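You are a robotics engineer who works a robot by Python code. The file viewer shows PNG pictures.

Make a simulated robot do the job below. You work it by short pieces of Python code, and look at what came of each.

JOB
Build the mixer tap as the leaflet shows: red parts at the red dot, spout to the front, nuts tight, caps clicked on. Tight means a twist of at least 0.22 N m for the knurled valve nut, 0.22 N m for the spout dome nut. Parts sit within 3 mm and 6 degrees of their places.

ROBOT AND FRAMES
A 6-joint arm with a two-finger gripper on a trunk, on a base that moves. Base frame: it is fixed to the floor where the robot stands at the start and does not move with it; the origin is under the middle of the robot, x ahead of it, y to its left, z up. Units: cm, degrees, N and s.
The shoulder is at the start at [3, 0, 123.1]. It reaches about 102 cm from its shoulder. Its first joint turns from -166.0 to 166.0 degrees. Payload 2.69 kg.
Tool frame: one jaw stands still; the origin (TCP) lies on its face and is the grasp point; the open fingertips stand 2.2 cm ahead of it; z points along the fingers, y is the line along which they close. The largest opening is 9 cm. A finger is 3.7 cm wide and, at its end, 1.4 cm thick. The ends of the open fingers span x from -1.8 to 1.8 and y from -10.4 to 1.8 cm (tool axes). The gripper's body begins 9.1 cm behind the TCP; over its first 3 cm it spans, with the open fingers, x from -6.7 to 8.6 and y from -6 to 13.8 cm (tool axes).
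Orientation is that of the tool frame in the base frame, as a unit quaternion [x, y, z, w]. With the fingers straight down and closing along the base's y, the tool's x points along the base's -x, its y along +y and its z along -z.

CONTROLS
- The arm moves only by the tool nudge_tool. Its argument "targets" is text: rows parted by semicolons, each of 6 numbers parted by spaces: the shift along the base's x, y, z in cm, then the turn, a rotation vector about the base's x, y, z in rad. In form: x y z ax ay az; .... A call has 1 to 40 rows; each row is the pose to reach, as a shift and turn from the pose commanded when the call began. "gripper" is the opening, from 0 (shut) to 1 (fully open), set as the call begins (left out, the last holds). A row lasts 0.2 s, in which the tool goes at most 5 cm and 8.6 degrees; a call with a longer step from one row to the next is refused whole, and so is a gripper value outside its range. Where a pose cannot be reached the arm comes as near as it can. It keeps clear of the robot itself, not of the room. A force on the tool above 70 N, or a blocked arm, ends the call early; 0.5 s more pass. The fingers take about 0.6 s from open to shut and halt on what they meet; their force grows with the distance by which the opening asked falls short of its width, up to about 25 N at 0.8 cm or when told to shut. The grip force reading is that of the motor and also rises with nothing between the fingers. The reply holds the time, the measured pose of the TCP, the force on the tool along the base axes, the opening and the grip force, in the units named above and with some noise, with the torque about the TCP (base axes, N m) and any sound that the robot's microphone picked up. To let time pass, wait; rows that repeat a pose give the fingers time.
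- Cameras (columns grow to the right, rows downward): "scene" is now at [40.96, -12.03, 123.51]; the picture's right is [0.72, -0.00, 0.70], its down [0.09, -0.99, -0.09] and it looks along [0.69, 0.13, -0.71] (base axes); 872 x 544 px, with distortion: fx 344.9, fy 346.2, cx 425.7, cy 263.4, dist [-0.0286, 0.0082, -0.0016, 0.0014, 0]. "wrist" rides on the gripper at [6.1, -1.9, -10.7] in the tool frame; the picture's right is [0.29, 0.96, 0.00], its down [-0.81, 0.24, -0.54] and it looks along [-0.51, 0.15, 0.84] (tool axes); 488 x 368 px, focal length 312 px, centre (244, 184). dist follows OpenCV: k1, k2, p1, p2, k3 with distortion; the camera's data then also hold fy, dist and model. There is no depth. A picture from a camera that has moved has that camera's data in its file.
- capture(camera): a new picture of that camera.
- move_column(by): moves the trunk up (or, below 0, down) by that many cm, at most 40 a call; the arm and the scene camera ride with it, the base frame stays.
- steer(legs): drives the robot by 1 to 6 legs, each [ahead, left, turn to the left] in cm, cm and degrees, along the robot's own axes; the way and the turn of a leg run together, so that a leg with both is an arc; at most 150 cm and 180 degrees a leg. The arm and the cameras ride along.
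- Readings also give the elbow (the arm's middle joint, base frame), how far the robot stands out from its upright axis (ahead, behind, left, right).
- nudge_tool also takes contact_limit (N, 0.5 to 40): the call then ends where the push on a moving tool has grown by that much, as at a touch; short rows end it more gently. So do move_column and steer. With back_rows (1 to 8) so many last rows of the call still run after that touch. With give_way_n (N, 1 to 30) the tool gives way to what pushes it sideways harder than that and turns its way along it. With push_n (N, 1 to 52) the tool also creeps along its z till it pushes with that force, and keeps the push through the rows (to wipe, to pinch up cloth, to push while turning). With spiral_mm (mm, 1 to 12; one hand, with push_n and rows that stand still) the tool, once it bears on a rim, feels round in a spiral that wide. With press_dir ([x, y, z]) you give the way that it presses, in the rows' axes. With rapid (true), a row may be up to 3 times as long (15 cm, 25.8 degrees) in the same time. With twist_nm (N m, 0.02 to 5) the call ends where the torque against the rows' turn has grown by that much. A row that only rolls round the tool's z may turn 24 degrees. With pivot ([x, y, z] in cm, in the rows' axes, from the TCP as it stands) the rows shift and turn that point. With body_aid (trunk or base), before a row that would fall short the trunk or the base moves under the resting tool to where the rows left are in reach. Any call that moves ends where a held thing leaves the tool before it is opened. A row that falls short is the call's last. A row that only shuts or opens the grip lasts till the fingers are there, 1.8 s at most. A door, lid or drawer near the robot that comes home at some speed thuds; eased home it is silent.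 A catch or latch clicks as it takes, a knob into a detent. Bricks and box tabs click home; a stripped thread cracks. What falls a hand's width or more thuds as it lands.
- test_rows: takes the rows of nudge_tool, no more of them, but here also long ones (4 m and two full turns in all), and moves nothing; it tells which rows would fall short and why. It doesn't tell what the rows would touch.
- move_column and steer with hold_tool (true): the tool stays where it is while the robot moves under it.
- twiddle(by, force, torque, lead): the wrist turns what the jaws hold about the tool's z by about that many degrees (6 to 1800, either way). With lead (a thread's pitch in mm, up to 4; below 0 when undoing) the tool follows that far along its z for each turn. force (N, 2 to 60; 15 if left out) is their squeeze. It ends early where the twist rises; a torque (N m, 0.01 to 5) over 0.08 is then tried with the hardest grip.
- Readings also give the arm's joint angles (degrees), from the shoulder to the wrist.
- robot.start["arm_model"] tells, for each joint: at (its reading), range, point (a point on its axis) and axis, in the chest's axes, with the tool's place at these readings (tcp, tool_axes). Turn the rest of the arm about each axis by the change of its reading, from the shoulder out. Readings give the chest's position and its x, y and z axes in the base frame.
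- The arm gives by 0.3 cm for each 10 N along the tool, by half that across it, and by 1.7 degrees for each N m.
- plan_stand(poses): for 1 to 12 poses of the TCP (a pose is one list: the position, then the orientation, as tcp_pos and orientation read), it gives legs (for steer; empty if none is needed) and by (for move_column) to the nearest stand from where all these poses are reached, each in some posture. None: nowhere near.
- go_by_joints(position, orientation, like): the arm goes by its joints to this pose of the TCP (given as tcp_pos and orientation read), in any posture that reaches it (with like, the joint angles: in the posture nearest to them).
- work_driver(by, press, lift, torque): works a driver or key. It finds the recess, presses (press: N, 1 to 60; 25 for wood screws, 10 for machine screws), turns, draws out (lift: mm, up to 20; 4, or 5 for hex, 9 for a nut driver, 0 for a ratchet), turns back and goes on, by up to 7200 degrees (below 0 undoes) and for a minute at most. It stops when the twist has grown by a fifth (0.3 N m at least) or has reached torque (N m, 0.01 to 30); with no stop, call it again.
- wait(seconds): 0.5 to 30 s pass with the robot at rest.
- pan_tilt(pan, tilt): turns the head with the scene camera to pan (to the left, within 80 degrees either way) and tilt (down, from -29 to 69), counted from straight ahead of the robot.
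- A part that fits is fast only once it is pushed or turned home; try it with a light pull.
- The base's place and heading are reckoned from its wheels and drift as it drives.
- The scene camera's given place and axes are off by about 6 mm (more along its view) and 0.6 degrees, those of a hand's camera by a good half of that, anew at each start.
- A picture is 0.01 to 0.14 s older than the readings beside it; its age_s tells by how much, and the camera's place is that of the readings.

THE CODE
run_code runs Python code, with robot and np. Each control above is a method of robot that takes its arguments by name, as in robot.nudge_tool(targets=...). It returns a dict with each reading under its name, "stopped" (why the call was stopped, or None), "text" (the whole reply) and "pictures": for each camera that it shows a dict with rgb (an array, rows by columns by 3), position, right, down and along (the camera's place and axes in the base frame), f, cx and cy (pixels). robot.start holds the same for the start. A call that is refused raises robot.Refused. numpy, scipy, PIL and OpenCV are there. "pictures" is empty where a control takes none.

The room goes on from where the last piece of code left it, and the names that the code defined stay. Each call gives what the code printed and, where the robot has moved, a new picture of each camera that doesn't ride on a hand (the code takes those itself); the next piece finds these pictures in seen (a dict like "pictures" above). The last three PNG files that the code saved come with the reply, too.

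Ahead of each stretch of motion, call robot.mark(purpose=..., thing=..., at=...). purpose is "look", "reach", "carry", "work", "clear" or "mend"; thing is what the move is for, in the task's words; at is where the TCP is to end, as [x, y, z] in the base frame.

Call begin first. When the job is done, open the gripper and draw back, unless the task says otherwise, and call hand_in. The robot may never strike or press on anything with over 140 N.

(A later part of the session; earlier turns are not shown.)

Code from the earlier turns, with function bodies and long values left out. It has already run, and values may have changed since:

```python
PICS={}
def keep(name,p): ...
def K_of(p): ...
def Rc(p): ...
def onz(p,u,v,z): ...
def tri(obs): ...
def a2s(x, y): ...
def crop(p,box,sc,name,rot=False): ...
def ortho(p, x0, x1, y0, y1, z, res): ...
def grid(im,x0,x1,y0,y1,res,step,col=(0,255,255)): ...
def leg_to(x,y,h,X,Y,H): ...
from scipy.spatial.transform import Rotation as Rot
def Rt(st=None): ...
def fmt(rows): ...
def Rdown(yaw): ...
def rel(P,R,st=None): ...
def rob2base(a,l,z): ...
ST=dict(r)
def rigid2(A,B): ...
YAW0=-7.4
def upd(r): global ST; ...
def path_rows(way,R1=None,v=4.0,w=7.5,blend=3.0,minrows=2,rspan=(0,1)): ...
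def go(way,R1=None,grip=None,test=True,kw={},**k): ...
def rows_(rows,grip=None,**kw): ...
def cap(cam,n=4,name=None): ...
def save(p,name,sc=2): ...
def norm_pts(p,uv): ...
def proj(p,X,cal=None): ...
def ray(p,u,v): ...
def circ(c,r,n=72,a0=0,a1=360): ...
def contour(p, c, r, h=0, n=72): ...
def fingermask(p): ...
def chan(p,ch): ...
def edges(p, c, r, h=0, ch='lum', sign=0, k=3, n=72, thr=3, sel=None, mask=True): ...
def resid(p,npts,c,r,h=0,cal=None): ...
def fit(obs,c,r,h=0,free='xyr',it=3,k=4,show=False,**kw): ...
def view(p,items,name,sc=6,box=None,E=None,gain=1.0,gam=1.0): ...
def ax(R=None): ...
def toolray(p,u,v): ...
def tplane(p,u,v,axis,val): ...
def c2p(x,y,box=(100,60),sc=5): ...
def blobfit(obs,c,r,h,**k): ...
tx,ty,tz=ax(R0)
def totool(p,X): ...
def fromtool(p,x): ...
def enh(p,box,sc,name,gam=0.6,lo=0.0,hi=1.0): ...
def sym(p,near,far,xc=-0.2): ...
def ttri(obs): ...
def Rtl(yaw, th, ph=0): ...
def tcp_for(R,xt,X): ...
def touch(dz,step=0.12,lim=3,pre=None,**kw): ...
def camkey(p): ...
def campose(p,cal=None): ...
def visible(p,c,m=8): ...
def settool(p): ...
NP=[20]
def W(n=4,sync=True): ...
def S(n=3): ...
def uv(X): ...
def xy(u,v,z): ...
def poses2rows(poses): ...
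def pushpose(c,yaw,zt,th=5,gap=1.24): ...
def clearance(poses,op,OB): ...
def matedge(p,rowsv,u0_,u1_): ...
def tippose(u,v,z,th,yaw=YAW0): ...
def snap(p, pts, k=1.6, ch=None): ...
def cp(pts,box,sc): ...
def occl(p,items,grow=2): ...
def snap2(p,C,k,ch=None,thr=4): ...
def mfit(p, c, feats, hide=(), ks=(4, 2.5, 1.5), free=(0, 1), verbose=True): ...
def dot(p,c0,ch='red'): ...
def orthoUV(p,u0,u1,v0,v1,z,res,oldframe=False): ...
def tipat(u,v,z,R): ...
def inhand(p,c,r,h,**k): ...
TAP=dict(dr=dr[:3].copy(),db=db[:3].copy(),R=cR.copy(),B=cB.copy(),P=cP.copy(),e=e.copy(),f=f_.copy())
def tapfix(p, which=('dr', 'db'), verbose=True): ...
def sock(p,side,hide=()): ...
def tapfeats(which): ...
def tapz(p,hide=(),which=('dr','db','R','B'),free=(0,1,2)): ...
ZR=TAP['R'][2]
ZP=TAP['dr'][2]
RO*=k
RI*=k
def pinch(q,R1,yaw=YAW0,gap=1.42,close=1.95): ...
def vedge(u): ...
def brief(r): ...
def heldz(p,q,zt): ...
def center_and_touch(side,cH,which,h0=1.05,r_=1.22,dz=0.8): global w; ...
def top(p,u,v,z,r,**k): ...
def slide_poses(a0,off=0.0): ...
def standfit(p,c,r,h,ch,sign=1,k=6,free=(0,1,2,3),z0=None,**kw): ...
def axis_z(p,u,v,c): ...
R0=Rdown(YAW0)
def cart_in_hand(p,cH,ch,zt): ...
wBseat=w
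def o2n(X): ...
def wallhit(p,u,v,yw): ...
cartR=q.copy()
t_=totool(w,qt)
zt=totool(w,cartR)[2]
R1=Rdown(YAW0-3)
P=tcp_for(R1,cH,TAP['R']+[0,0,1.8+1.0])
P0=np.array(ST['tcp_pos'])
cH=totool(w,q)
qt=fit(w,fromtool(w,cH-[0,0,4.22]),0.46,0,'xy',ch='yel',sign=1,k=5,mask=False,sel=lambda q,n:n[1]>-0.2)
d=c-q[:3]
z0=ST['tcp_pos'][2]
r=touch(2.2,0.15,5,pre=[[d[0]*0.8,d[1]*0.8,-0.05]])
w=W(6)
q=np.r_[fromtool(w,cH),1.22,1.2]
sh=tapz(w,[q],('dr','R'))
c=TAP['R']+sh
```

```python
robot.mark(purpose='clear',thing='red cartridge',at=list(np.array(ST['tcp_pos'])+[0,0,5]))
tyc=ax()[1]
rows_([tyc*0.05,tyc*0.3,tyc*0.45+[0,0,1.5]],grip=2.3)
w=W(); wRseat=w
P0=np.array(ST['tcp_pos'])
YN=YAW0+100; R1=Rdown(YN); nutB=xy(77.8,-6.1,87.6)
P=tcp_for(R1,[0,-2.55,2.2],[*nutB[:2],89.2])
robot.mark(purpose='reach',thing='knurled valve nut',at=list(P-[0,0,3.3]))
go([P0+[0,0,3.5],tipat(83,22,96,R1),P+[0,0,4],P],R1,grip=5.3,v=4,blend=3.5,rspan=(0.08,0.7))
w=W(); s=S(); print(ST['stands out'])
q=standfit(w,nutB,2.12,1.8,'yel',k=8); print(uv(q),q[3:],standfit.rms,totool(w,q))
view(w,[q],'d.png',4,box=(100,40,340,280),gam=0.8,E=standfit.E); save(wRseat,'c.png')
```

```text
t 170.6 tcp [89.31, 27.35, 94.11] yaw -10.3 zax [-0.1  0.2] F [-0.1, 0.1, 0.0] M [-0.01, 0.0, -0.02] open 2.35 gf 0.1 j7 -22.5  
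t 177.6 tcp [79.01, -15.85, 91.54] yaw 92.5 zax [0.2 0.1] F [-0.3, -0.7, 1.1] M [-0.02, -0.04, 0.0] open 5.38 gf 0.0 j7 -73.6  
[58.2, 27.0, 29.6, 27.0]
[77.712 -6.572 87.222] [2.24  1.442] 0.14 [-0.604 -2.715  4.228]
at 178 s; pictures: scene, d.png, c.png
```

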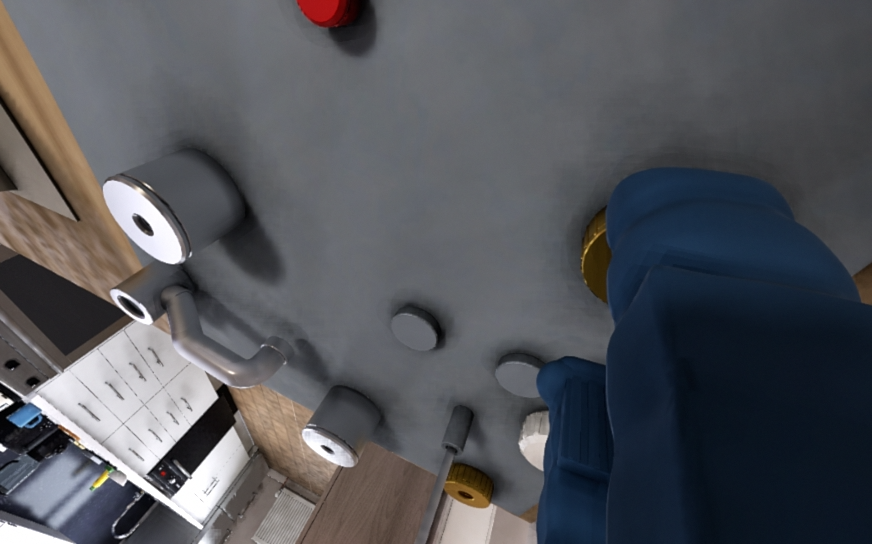

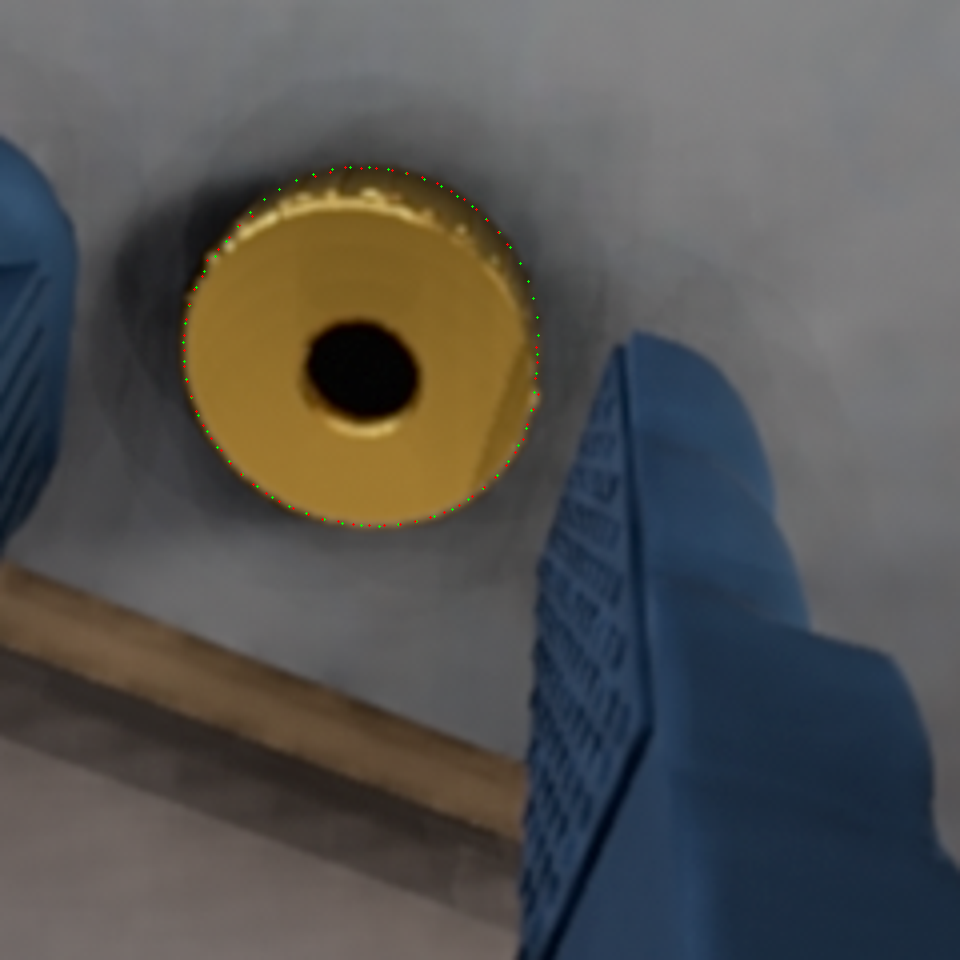

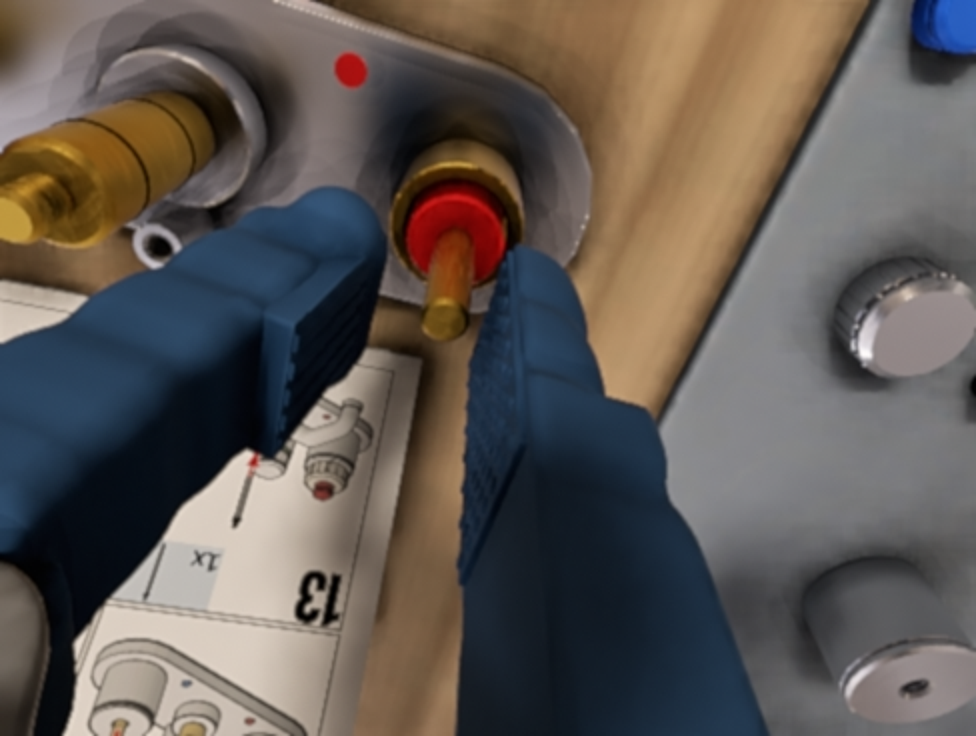

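```python
nutB=q.copy(); NR=2.22
P=tcp_for(R1,[0,-NR-0.3,2.2],[*q[:2],86.35]); d=np.array(rel(P,R1))
rows_([d*np.array([.75,.75,.3,.75,.75,.75]),d*np.array([1,1,.75,1,1,1]),d])
r=touch(0.9,0.09,3)
w=W(5)
q=standfit(w,nutB,NR,1.45,'yel',k=4); t_=totool(w,q); print(uv(q),q[3:],standfit.rms,t_,'tip',fromtool(w,[0,0,2.2]),ST['stands out'])
tyc=ax()[1]
rows_([-tyc*max(0,-t_[1]-NR-0.12)+[0,0,0.07]]*3,grip=3.7)
w=W(5); q=standfit(w,q,NR,1.45,'yel',k=4,free=(0,1)); print(totool(w,q),standfit.rms)
qh=fit(w,q[:3],0.62,0,'xyr',ch='r',sign=-1,k=4); print('hole',totool(w,qh),qh[3],fit.rms)
view(w,[q,qh],'d.png',4,box=(60,40,340,280),gam=0.8);
```

```text
t 178.6 tcp [78.8, -16.53, 88.3] yaw 92.9 zax [-0.2  0.2] F [0.3, -0.3, 0.2] M [0.0, 0.0, -0.02] open 5.38 gf 0.1 j7 -73.1  
t 180.6 tcp [78.75, -16.63, 88.06] yaw 92.9 zax [-0.2 -0. ] F [1.0, -1.4, 0.6] M [-0.06, -0.01, 0.03] open 5.38 gf 0.1 j7 -73.2 STOP stopped in row 7: the force on the tool changed by as much as was aske 
[77.785 -6.547 87.405] [2.179 1.625] 0.16 [ 0.156 -2.495  0.538] tip [ 78.788 -16.543  85.735] [58.3, 27.0, 30.3, 27.0]
t 181.5 tcp [78.52, -16.56, 88.05] yaw 92.8 zax [0.1 0.1] F [-0.3, -0.2, 0.9] M [0.0, 0.0, -0.02] open 4.32 gf 17.6 j7 -73.1  {'mean force': [0.14, 0.17, 0.22]}
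[-0.044 -2.281  0.854] 0.34
hole [ 0.057 -2.258  0.855] 0.660312752717347 0.43283249427296056
at 182 s; pictures: scene, d.png
```

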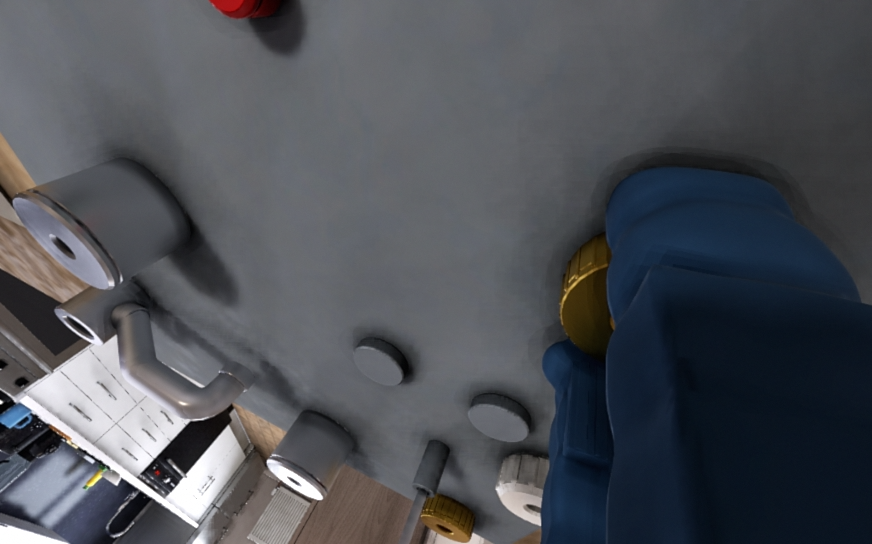

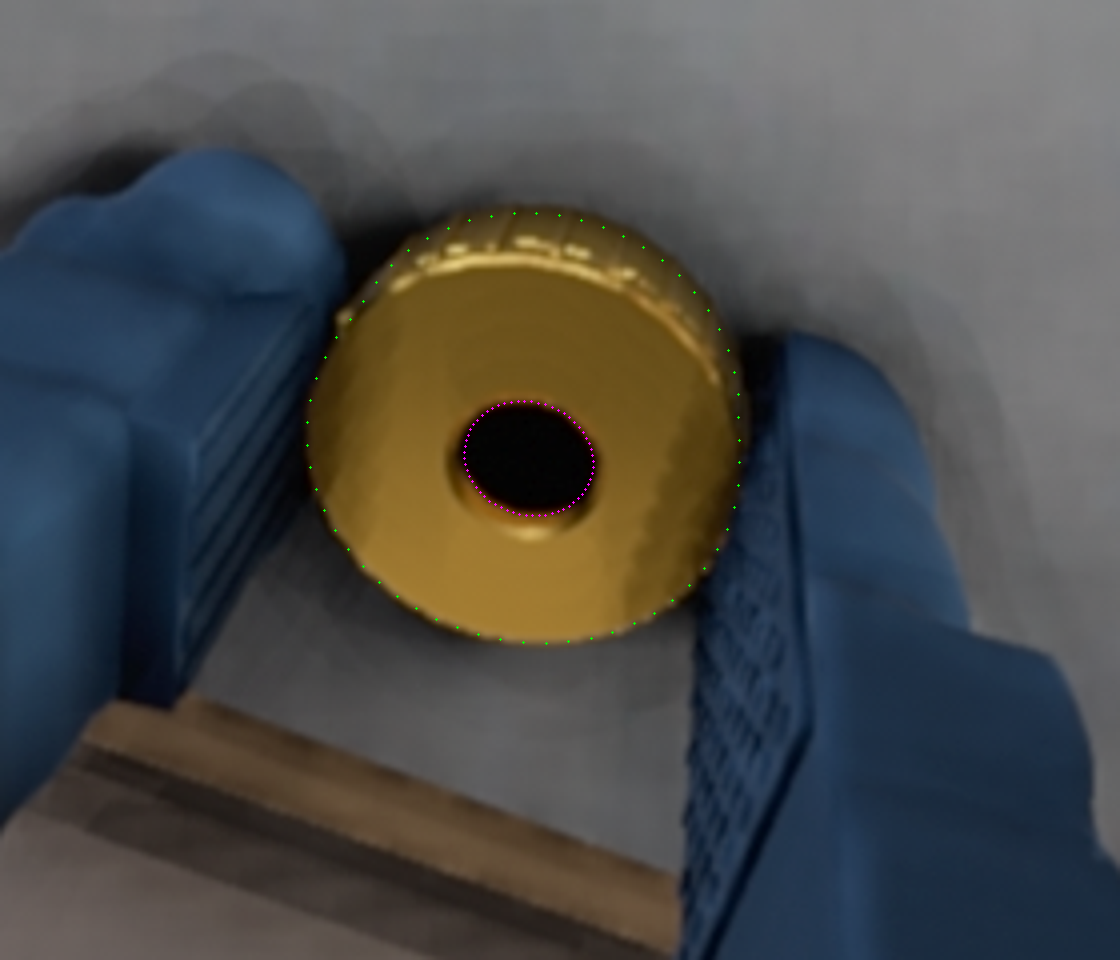

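```python
def handfit(p,c,r,h,zb,ch,sign=1,free=(0,1,2,3),**k):
    # upright part whose bottom lies at tool z = zb
    B=fromtool(p,[c[0],c[1],zb]); q=standfit(p,B,r,h,ch,sign,z0=B[2],free=free,**k); return q,totool(p,q)
q,cH=handfit(w,[0.05,-2.26],2.2,1.6,2.27,'yel',k=3); print(cH,q[3:],standfit.rms)
qh=fit(w,q[:3]-[0,0,0.1],0.62,0,'xyr',ch='r',sign=-1,k=4); print('hole',totool(w,qh),qh[3],fit.rms)
STEM={}
for side,p,which,ch in (('R',wRseat,('dr','R'),'red'),('B',wBseat,('dr','db','R','B'),'blue')):
    sh=tapz(p,[np.r_[TAP[side]+[0,0,4.8],0.6,4.2],np.r_[TAP[side]+[0,0,0.65],1.3,0.6]],which); c=TAP[side]+sh
    qb=fit(p,c+[0,0,0.62],1.22,0.6,'xy',ch=ch,sign=1,k=4,mask=False,sel=lambda q,n:n[0]<0.5 and n[1]>-0.3)
    qt=fit(p,c+[0,0,4.85],0.46,0,'xy',ch='yel',sign=1,k=8,mask=False,sel=lambda q,n:n[1]>-0.2)
    print(side,'body',qb[:3]-c,'stem',qt[:3]-c,fit.rms); STEM[side]=qt[:3]-c
NH=q[4]; NR=q[3]
R1=Rdown(YAW0+30)
P=tcp_for(R1,cH,TAP['R']+[-0.0,-0.25,4.85+NH+0.6]); P0=np.array(ST['tcp_pos'])
robot.mark(purpose='carry',thing='knurled valve nut',at=list(P-[0,0,5.5]))
r=go([P0+[0,0,5],tipat(83,20,95.5,R1),P+[0,0,1.2],P],R1,v=3.2,blend=3,rspan=(0.3,0.95))
w=W(6); save(w,'d.png')
```

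```text
[ 0.087 -2.268  0.607] [2.176 1.663] 0.17
hole [ 0.137 -2.254  0.707] 0.65188673574485 0.431628573348259
mfit [91.323 35.884 88.937] n [90, 46, 5] med 0.24
R body [-0.033  0.035  0.62 ] stem [-0.062  0.082  4.85 ] 0.1907239783939997
mfit [91.345 36.155 89.123] n [90, 90, 59, 28, 30, 47] med 0.26
B body [-0.036  0.002  0.62 ] stem [0.    0.014 4.85 ] 0.28995735537299605
t 186.7 tcp [90.69, 25.78, 96.69] yaw 22.6 zax [-0.   0.1] F [0.1, -1.5, -1.3] M [0.03, -0.06, -0.01] open 4.24 gf 15.8 j7 -54.6
at 187 s; pictures: scene, d.png
```

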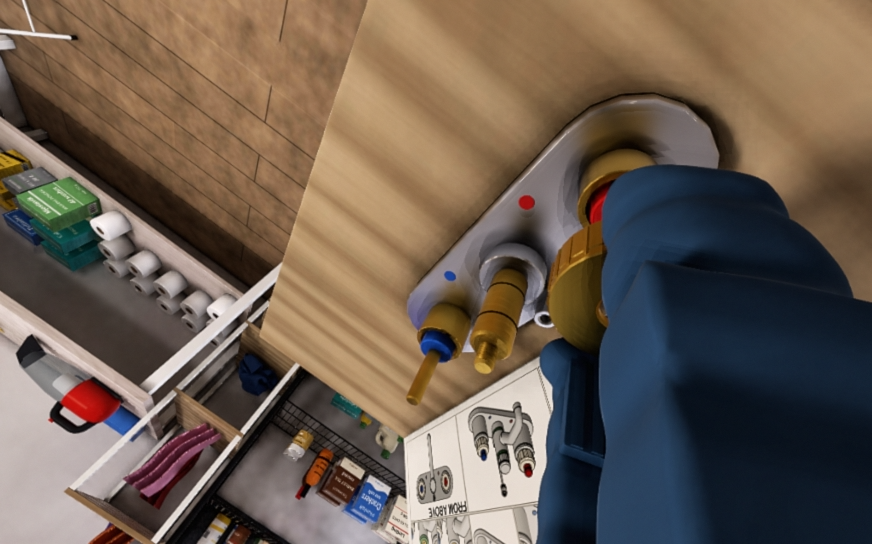

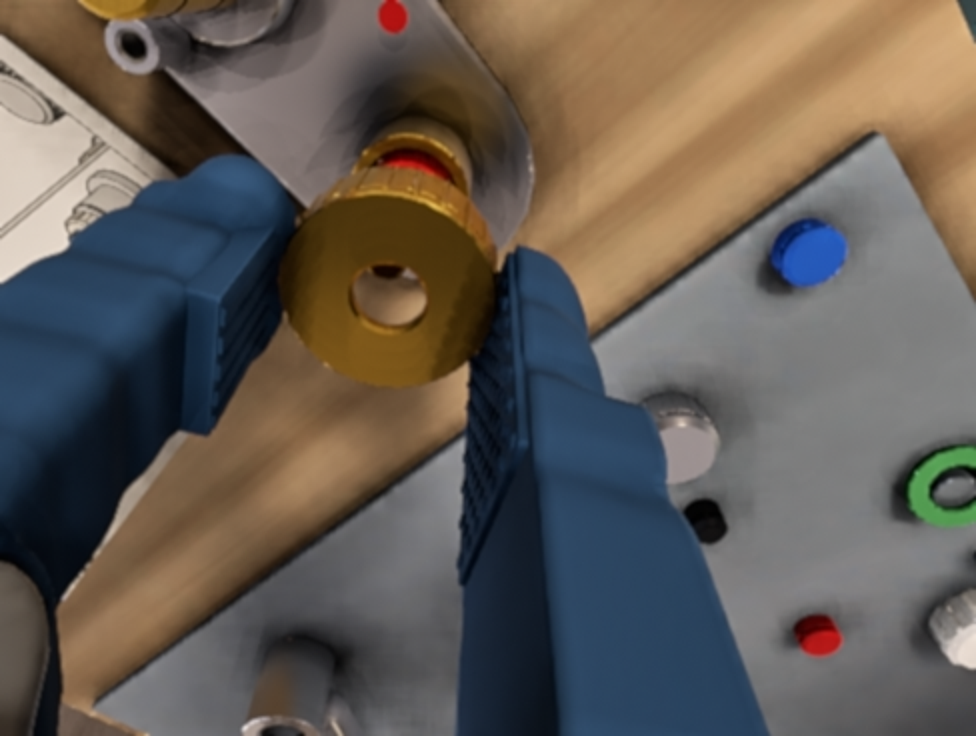

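```python
w=W(10)
def resid3(p,N,c,nrm,r,h=0):
    # like resid, for a cylinder with top centre c and upward axis nrm
    o,R=campose(p); a=Rot.align_vectors([[0,0,1]],[nrm])[0].as_matrix(); wv=N@R.T@a.T; oo=a@(o-c)
    t0=(0-oo[2])/wv[:,2]; t1=(-h-oo[2])/wv[:,2]; ts=-(wv[:,:2]@oo[:2])/np.maximum((wv[:,:2]**2).sum(1),1e-9)
    t=np.clip(ts,np.minimum(t0,t1),np.maximum(t0,t1)); return (np.linalg.norm(oo[:2]+wv[:,:2]*t[:,None],axis=1)-r)*p['f']/t
enh(w,(130,60,270,210),7,'c.png',0.75)
wprev=PICS['w%d'%(NP[0]-2)]; print(wprev['name'])
enh(wprev,(130,60,270,210),7,'d.png',0.75);
```

```text
w80
at 187 s; pictures: c.png, d.png
```

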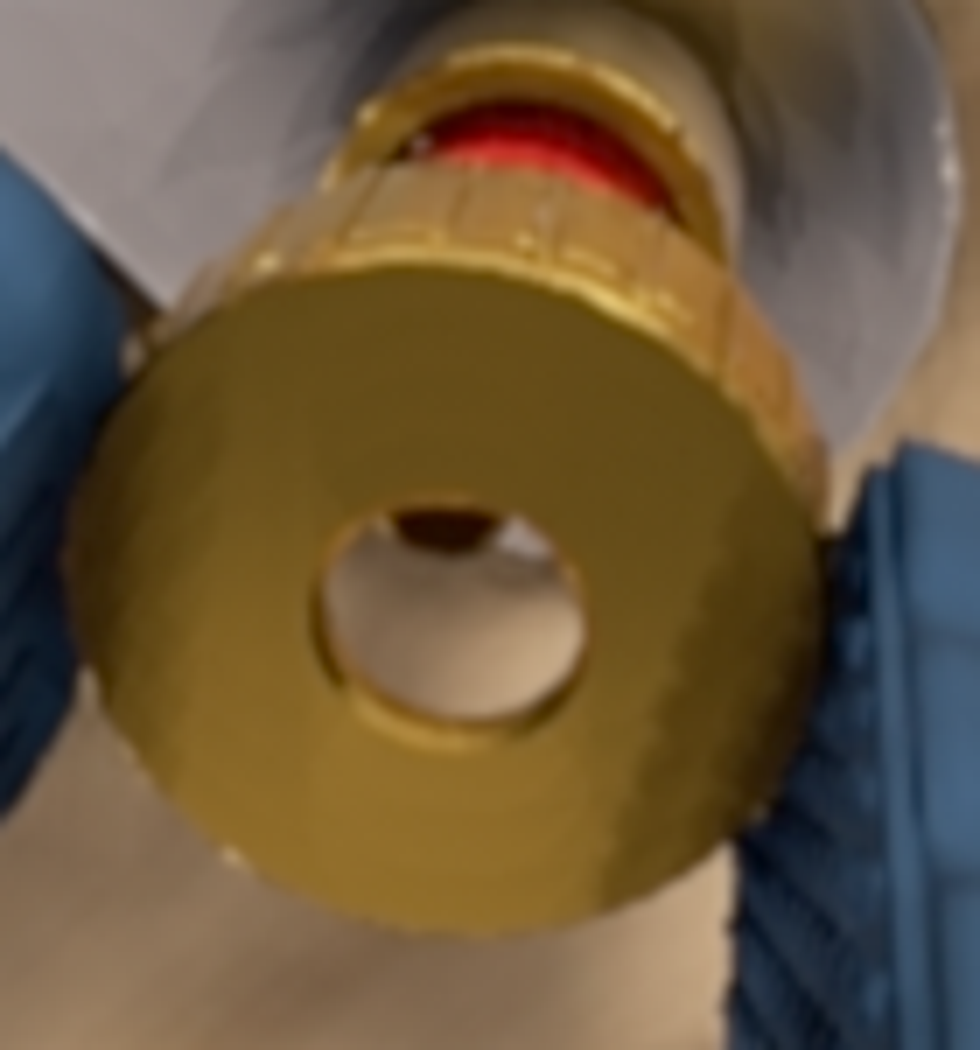

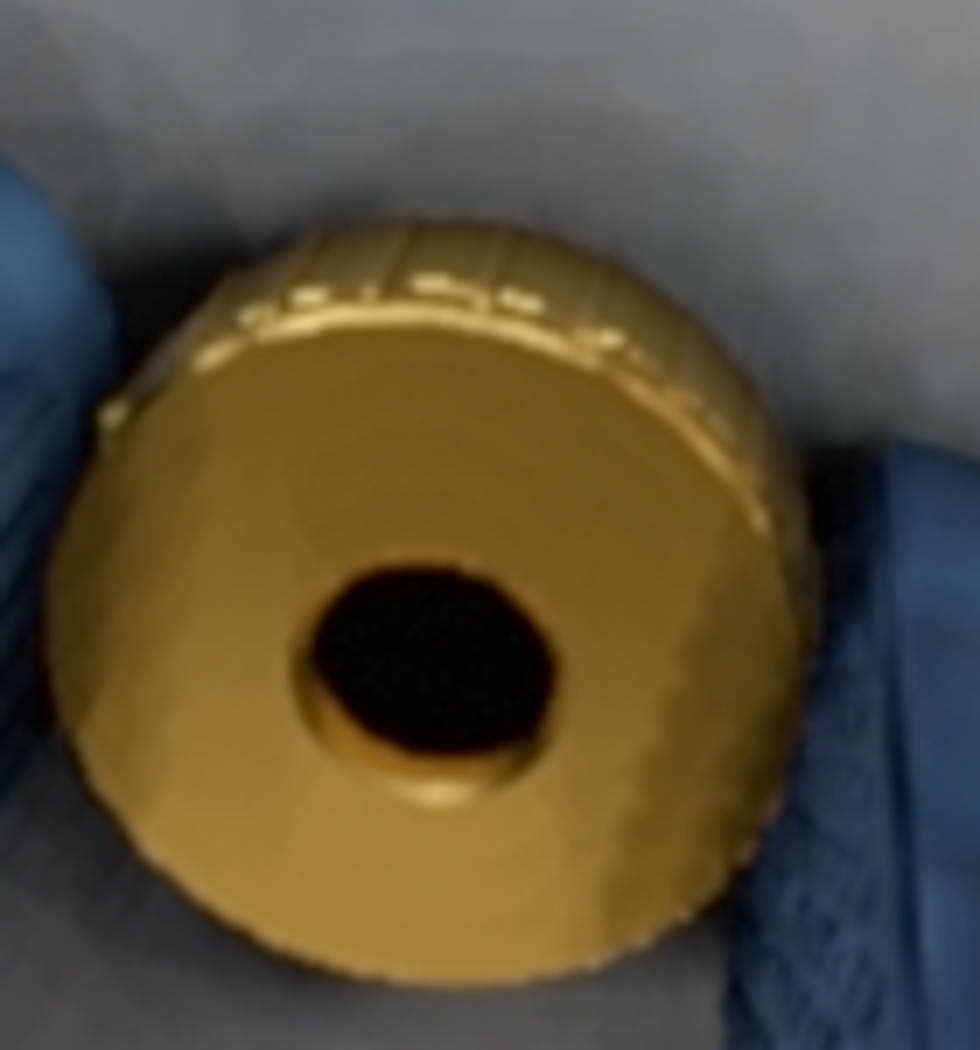

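```python
def ringfit(p,c,r,k=3,free=(0,1),arcs=None,h=0,hide=()):
    return mfit(p,c,[(0,r,h,arcs)],hide=hide,ks=(k,2,1.5),free=free,verbose=False)
for nm,p,g in (('before',wprev,[0.09,-2.27,0.61]),('now',w,[0.45,-2.25,0.61])):
    c1=mfit(p,fromtool(p,g),[(0,2.08,0,(0,70)),(-0.08,2.17,0,(180,75)),(-0.15,0.69,0,(180,60)),(0,0.74,0,(0,60))],ks=(4,2,1.5),free=(0,1,2),verbose=False)
    c2=mfit(p,fromtool(p,g),[(0,2.08,0,(0,70)),(-0.08,2.17,0,(180,75))],ks=(4,2,1.5),verbose=False)
    print(nm,totool(p,c1),totool(p,c2))
cH=totool(w,c2); q=np.r_[c2,2.2,1.66]
sh=tapz(w,[q,np.r_[TAP['R']+[0,-0.2,0.65],1.3,0.6]],('dr','R')); c=TAP['R']+sh; print('shift',sh,'offset to axis',c-c2)
view(w,[[*c,RO,0],[*c[:2],c[2]+0.62,1.22,0],[*(c+STEM['R']),0.46,0],q,[*c2,0.7,0]],'d.png',6,box=(130,0,280,200),gam=0.75,E=mfit.E);
```

```text
before [ 0.21  -2.251  0.356] [ 0.103 -2.32   0.61 ]
now [ 0.484 -2.209  0.572] [ 0.465 -2.214  0.61 ]
mfit [91.538 36.089 90.33 ] n [3, 22] med 0.46
shift [ 0.213 -0.012  1.323] offset to axis [-0.118  0.508 -5.765]
at 187 s; pictures: d.png
```

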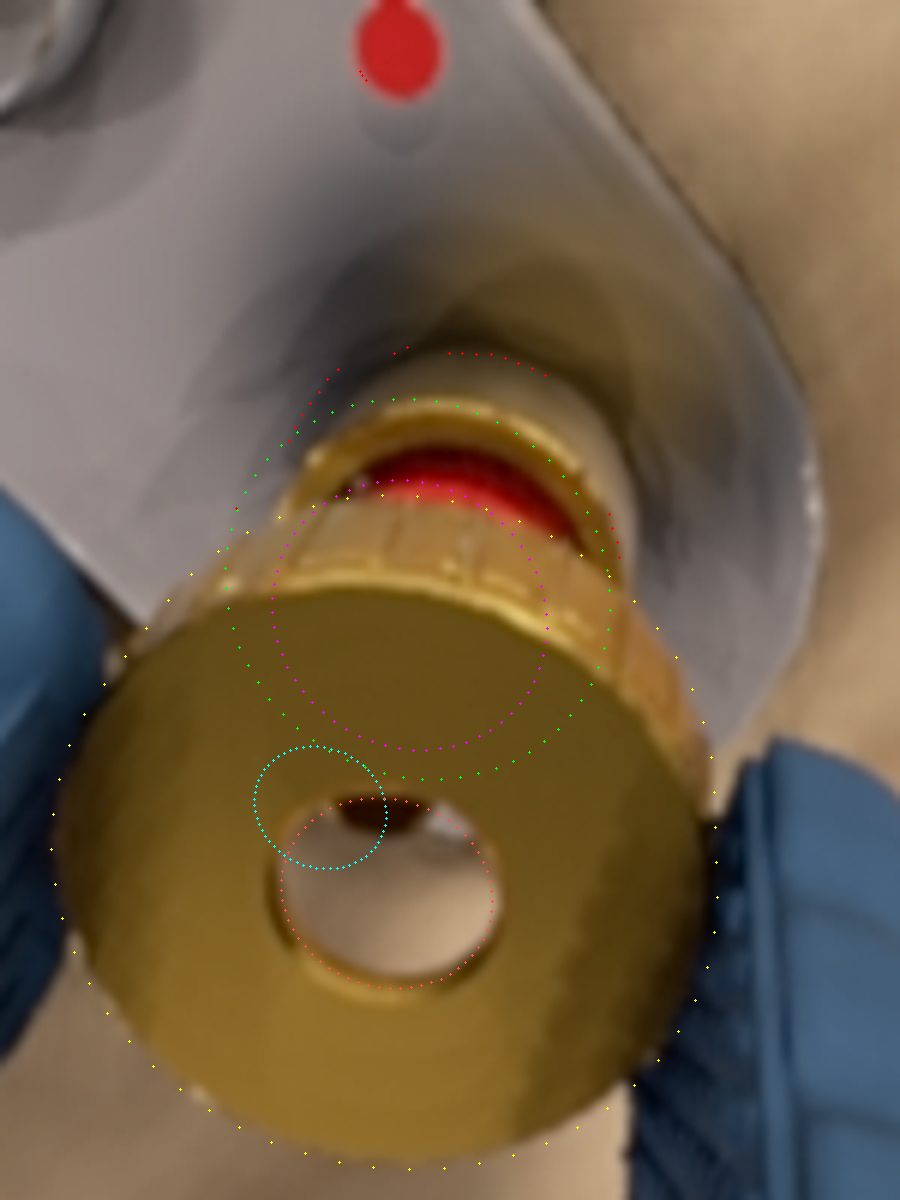

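```python
sh=onz(w,196.2,8.0,ZP-0.05)-TAP['dr']; print(sh)
c=mfit(w,TAP['P']+sh,[(-0.04,RO,ZR-0.04-ZP,(0,100),tuple((TAP['R']-TAP['P'])[:2])),(ZP-ZR,0.425,0,None,tuple((TAP['dr']-TAP['P'])[:2])),(0,RI+0.07,0,(0,50),tuple((TAP['R']-TAP['P'])[:2]))],hide=[q],ks=(2.5,1.5))-TAP['P']+TAP['R']
print('socket',c,'offset',c-c2)
st=mfit(w,c+STEM['R'],[(0,0.46,0,(180,45))],ks=(5,2,1.5)); print('stem top',st,'offset',st-c2)
view(w,[[*c,RO,0],[*c[:2],c[2]+0.62,1.22,0],[*(c+STEM['R']),0.46,0],q,[*c2,0.7,0],[*st,0.46,0]],'d.png',6,box=(130,0,280,200),gam=0.75,E=mfit.E);
```

```text
[ 0.081 -0.318 -0.05 ]
mfit [91.415 35.806 88.957] n [40, 65, 23] med 0.27
socket [90.055 28.253 88.957] offset [-0.242  0.225 -7.138]
mfit [89.814 28.845 93.807] n [12] med 0.48
stem top [89.814 28.845 93.807] offset [-0.482  0.817 -2.288]
at 187 s; pictures: d.png
```

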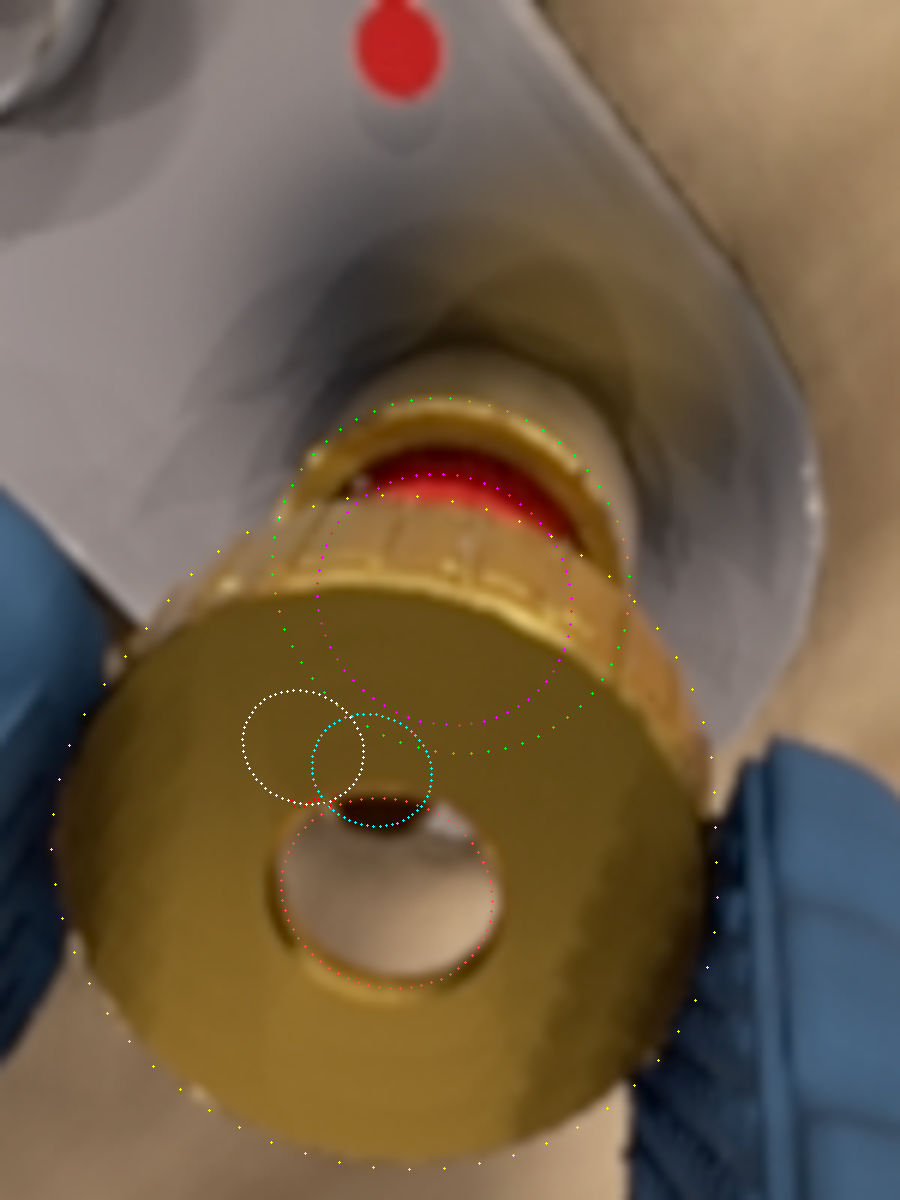

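```python
d=c-c2; d[2]=0
rows=[d*0.7+[0,0,-0.3],d+[0,0,-0.8]]+[d+[0,0,-z] for z in np.linspace(1.25,4.65,9)]
r=rows_(rows,contact_limit=4)
w=W(6)
def nut_in_hand(p,g):
    c2=mfit(p,fromtool(p,g),[(0,2.08,0,(0,70)),(-0.08,2.17,0,(180,75))],ks=(4,2,1.5),verbose=False); print('nut in hand',totool(p,c2)); return c2
c2=nut_in_hand(w,cH); q=np.r_[c2,2.2,1.66]
save(w,'d.png')
```

```text
t 189.4 tcp [90.6, 26.01, 91.97] yaw 22.6 zax [0. 0.] F [-0.7, -0.3, -0.6] M [-0.05, 0.02, -0.02] open 4.24 gf 16.1 j7 -54.8  
nut in hand [ 0.475 -2.204  0.61 ]
at 189 s; pictures: scene, d.png
```

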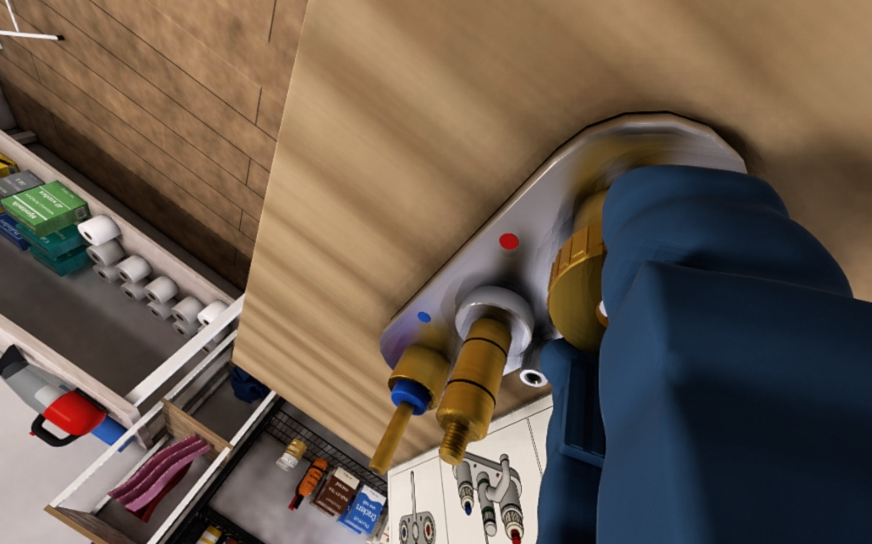

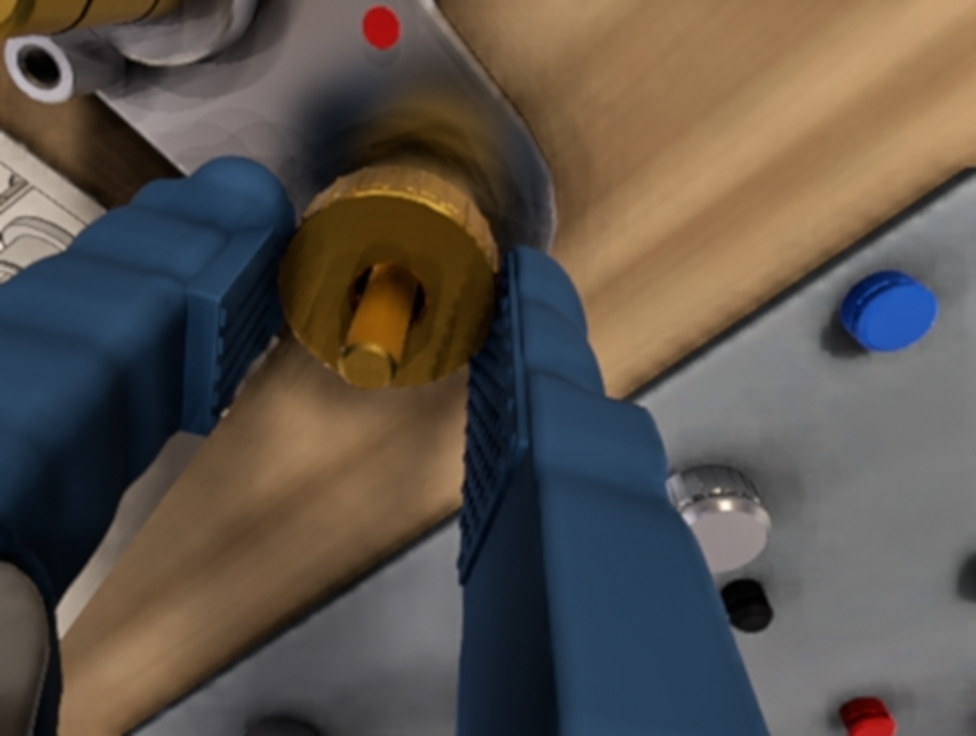

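```python
def dotq(p,k):
    q=fit(p,TAP[k]+[0.05,-0.25,0],0.42,0,'xy',k=8,ch='red' if k=='dr' else 'blue',sign=1,it=2); return fit(p,q[:3],0.42,0,'xy',k=3,ch='red' if k=='dr' else 'blue',sign=1,it=2)[:3]-TAP[k]
sh=dotq(w,'dr'); c=TAP['R']+sh; d=c-c2; print(sh,'offset',d)
st=fit(w,c+STEM['R'],0.44,0,'xy',ch='lum',sign=0,k=4,mask=False,sel=lambda q,n:n[1]>0); print('stem',st[:3]-c)
cH=totool(w,c2)
r=touch(1.6,0.12,4,pre=[[d[0]*0.8,d[1]*0.8,-0.1]])
w=W(6); c2=nut_in_hand(w,cH); sh=dotq(w,'dr'); c=TAP['R']+sh; print('offset',c-c2,'nut bottom over rim',c2[2]-1.66-c[2])
save(w,'d.png')
```

```text
[ 0.026 -0.224  0.   ] offset [-0.054 -0.048 -2.395]
stem [-0.092  0.052  4.85 ]
t 191.7 tcp [90.38, 25.98, 91.15] yaw 22.6 zax [0.1 0. ] F [1.7, 0.7, -2.2] M [-0.09, -0.02, -0.01] open 4.24 gf 16.1 j7 -54.9 STOP stopped in row 9: the force on the tool changed by as much as was aske 
nut in hand [ 0.475 -2.222  0.61 ]
offset [-0.003 -0.025 -1.583] nut bottom over rim -0.07745441826456556
at 192 s; pictures: scene, d.png
```

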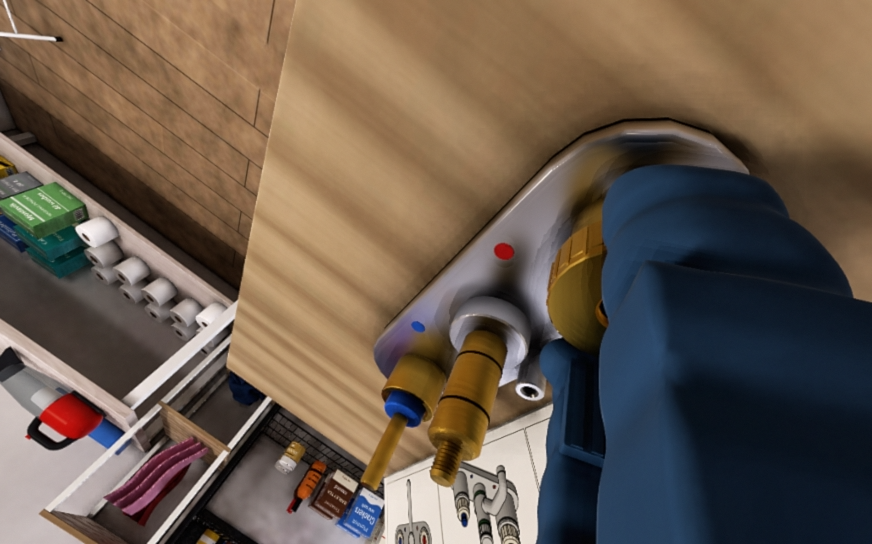

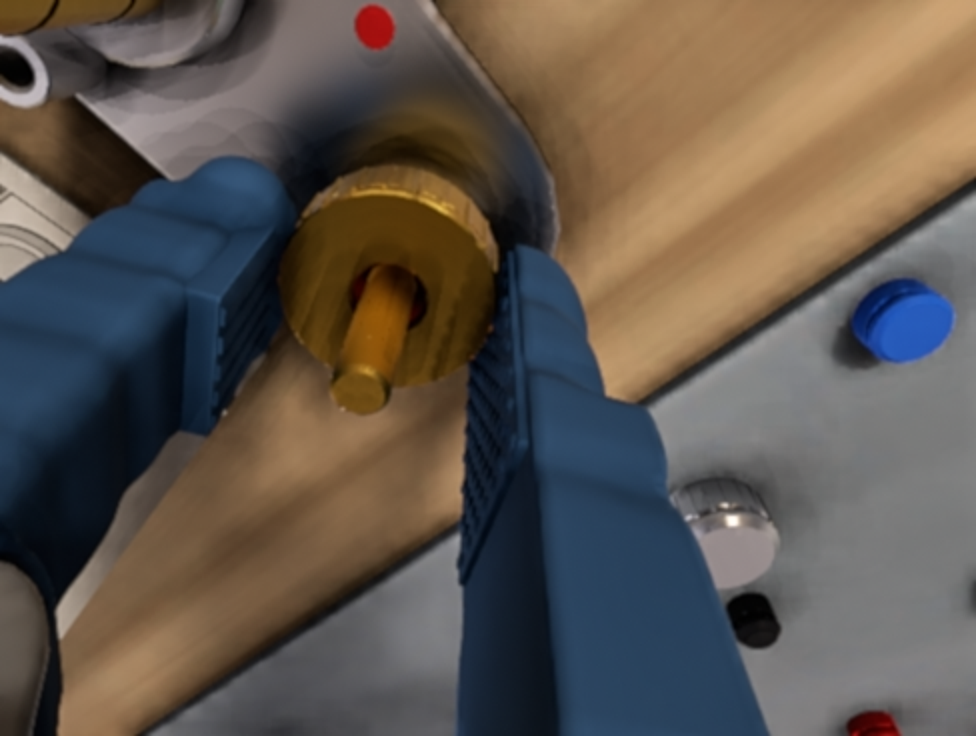

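```python
robot.mark(purpose='work',thing='knurled valve nut (red side)',at=ST['tcp_pos'])
piv=c2-np.array(ST['tcp_pos']); piv[2]=0
def turnrows(deg,dz=0,step=8.0,d=(0,0)):
    n=int(np.ceil(abs(deg)/step)); return [[d[0]*(i+1)/n,d[1]*(i+1)/n,dz*(i+1)/n,0,0,np.radians(deg)*(i+1)/n] for i in range(n)]
z0=c2[2]-c[2]
r=rows_(turnrows(-64,-0.08),pivot=[float(v) for v in piv],twist_nm=0.2)
w=W(6); c2=nut_in_hand(w,cH); sh=dotq(w,'dr'); c=TAP['R']+sh; print(sh,'offset',c-c2)
save(w,'d.png')
```

```text
t 193.6 tcp [88.29, 26.87, 91.2] yaw -41.7 zax [ 0.3 -0.2] F [2.5, -3.3, 1.9] M [0.02, 0.03, -0.07] open 4.24 gf 15.4 j7 9.7  
nut in hand [ 0.487 -2.231  0.61 ]
[ 0.087 -0.411  0.   ] offset [ 0.014 -0.068 -1.586]
at 194 s; pictures: scene, d.png
```

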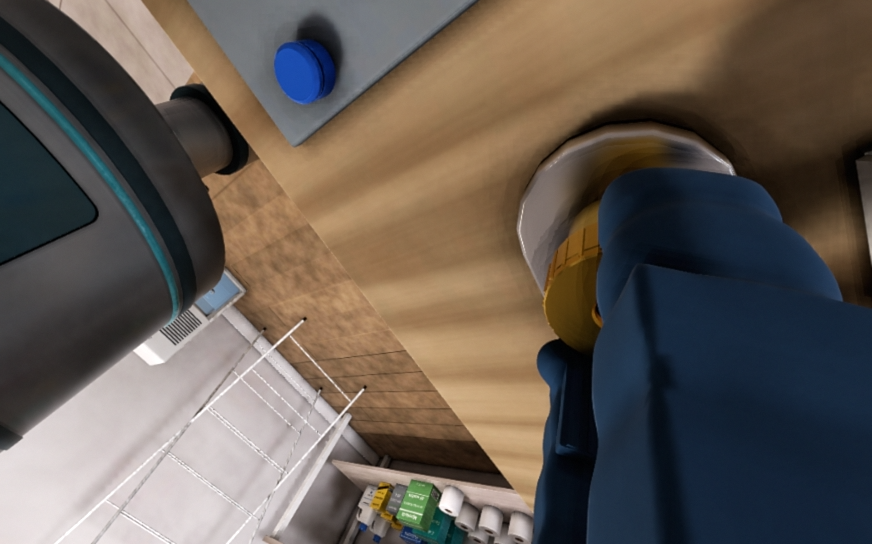

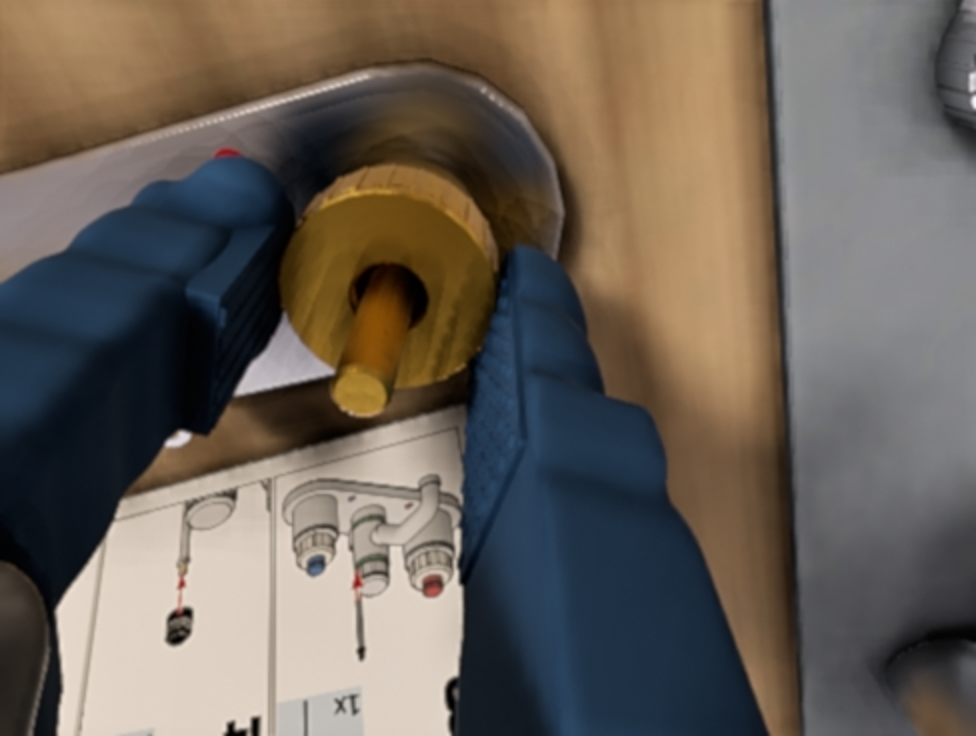

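```python
def about(c,R,xt): return tcp_for(R,xt,c)
def regrip(c,yaw,r_,op,zt,x=0.0):
    # c: top centre of the part; open, swing back to yaw about its axis, end with the fixed pad at its side
    m=Rt().as_matrix(); y0=np.degrees(np.arctan2(m[1,0],m[0,0])); t0=totool(w,c); n=max(2,int(np.ceil(abs(yaw-y0)/8.0)))
    poses=[(about(c,Rdown(y0),[t0[0],-r_-0.25,t0[2]]),Rdown(y0))]
    for i in range(1,n+1):
        f=i/n; R=Rdown(y0+(yaw-y0)*f); poses.append((about(c,R,[t0[0]+(x-t0[0])*f,-r_-(0.45 if i<n else 0.3),t0[2]+(zt-t0[2])*f]),R))
    poses.append((about(c,R,[x,-r_-0.1,zt]),R))
    return rows_(poses2rows(poses),grip=op)
regrip(c2,0,2.17,5.3,0.45)
w=W(5); c2=nut_in_hand(w,[0,-2.27,0.45]); sh=dotq(w,'dr'); c=TAP['R']+sh; print(sh,'offset',c-c2)
save(w,'d.png')
```

```text
t 195.5 tcp [89.96, 25.78, 91.01] yaw 0.5 zax [-0.5 -0. ] F [0.6, -0.1, 0.1] M [0.0, 0.03, -0.04] open 5.27 gf 0.1 j7 -33.4  
nut in hand [-0.022 -2.32   0.45 ]
[ 0.016 -0.399  0.   ] offset [ 0.031 -0.071 -1.444]
at 195 s; pictures: scene, d.png
```

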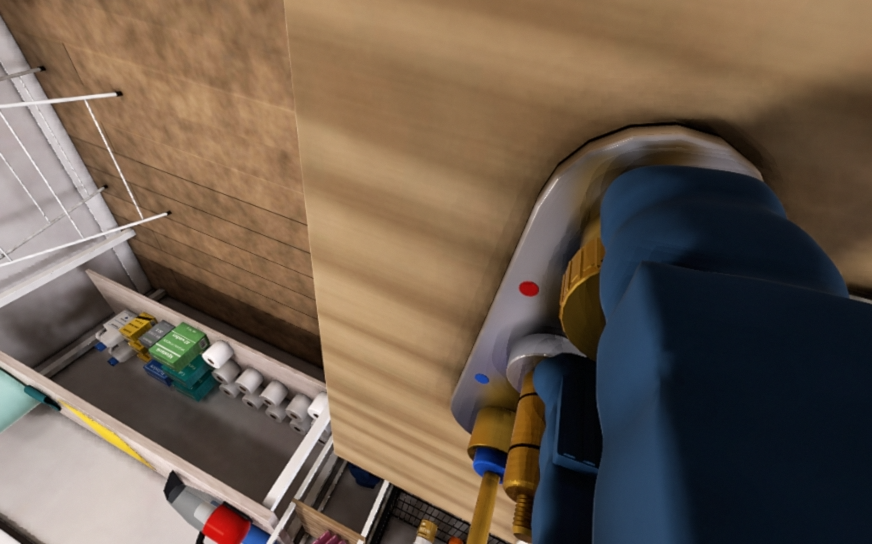

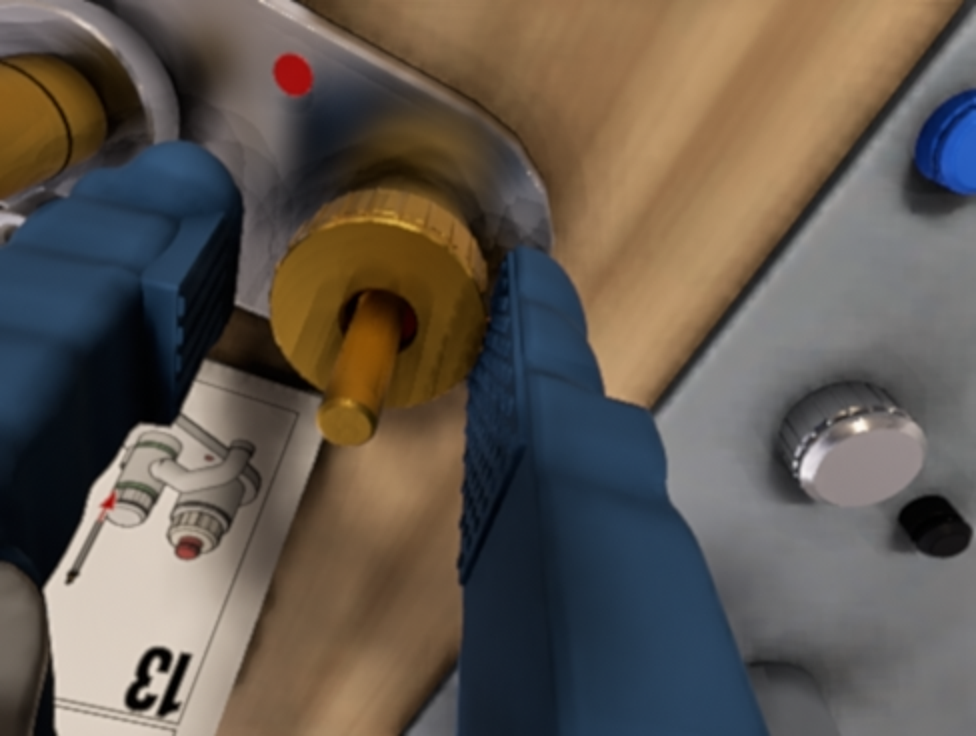

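```python
tyc=ax()[1]
rows_([-tyc*0.09]*2,grip=3.75)
w=W(4); c2a=nut_in_hand(w,[0,-2.22,0.45]); wa=w
r=upd(robot.twiddle(by=180,force=15,torque=0.3,lead=1.5)); print(r['text'])
w=W(5); c2=nut_in_hand(w,[0,-2.5,0.45]); save(w,'d.png')
```

```text
t 196.4 tcp [89.96, 25.79, 91.04] yaw 0.5 zax [-0.3  0.5] F [0.5, -2.6, 1.4] M [0.07, 0.03, -0.03] open 4.36 gf 17.6 j7 -32.1  
nut in hand [ 0.003 -2.29   0.45 ]
clock: 204.9
tcp_pos: [91.83, 26.9, 91.07]
orientation: [-0.004, 1.0, 0.006, -0.005]
ft_force: [2.2, 11.0, -3.0]
mean force: [1.93, 10.79, -1.86]
moment: [0.06, 0.0, 0.09]
opening: 6.63
grasp_force: 0.0
joint angles: [26.4, 43.4, 0.0, 120.7, -0.7, 14.9, 146.1]
elbow: [103.97, 18.66, 150.13]
trunk travel left (down, up): [-30.0, 24.0]
robot x, y, heading: [132.71, 1.04, 172.6]
stands out: [52.0, 27.0, 27.0, 31.6]
chest position: [132.18, 1.34, 123.04]
chest axes: [[-0.9909, 0.1343, -0.003], [-0.1343, -0.9909, 0.0027], [-0.0026, 0.003, 1.0]]
head pan, tilt: [21.9, 38.1]
fingers rolled: 180.0
strokes: 2
nut in hand [-0.099 -2.482  0.449]
at 205 s; pictures: scene, d.png
```

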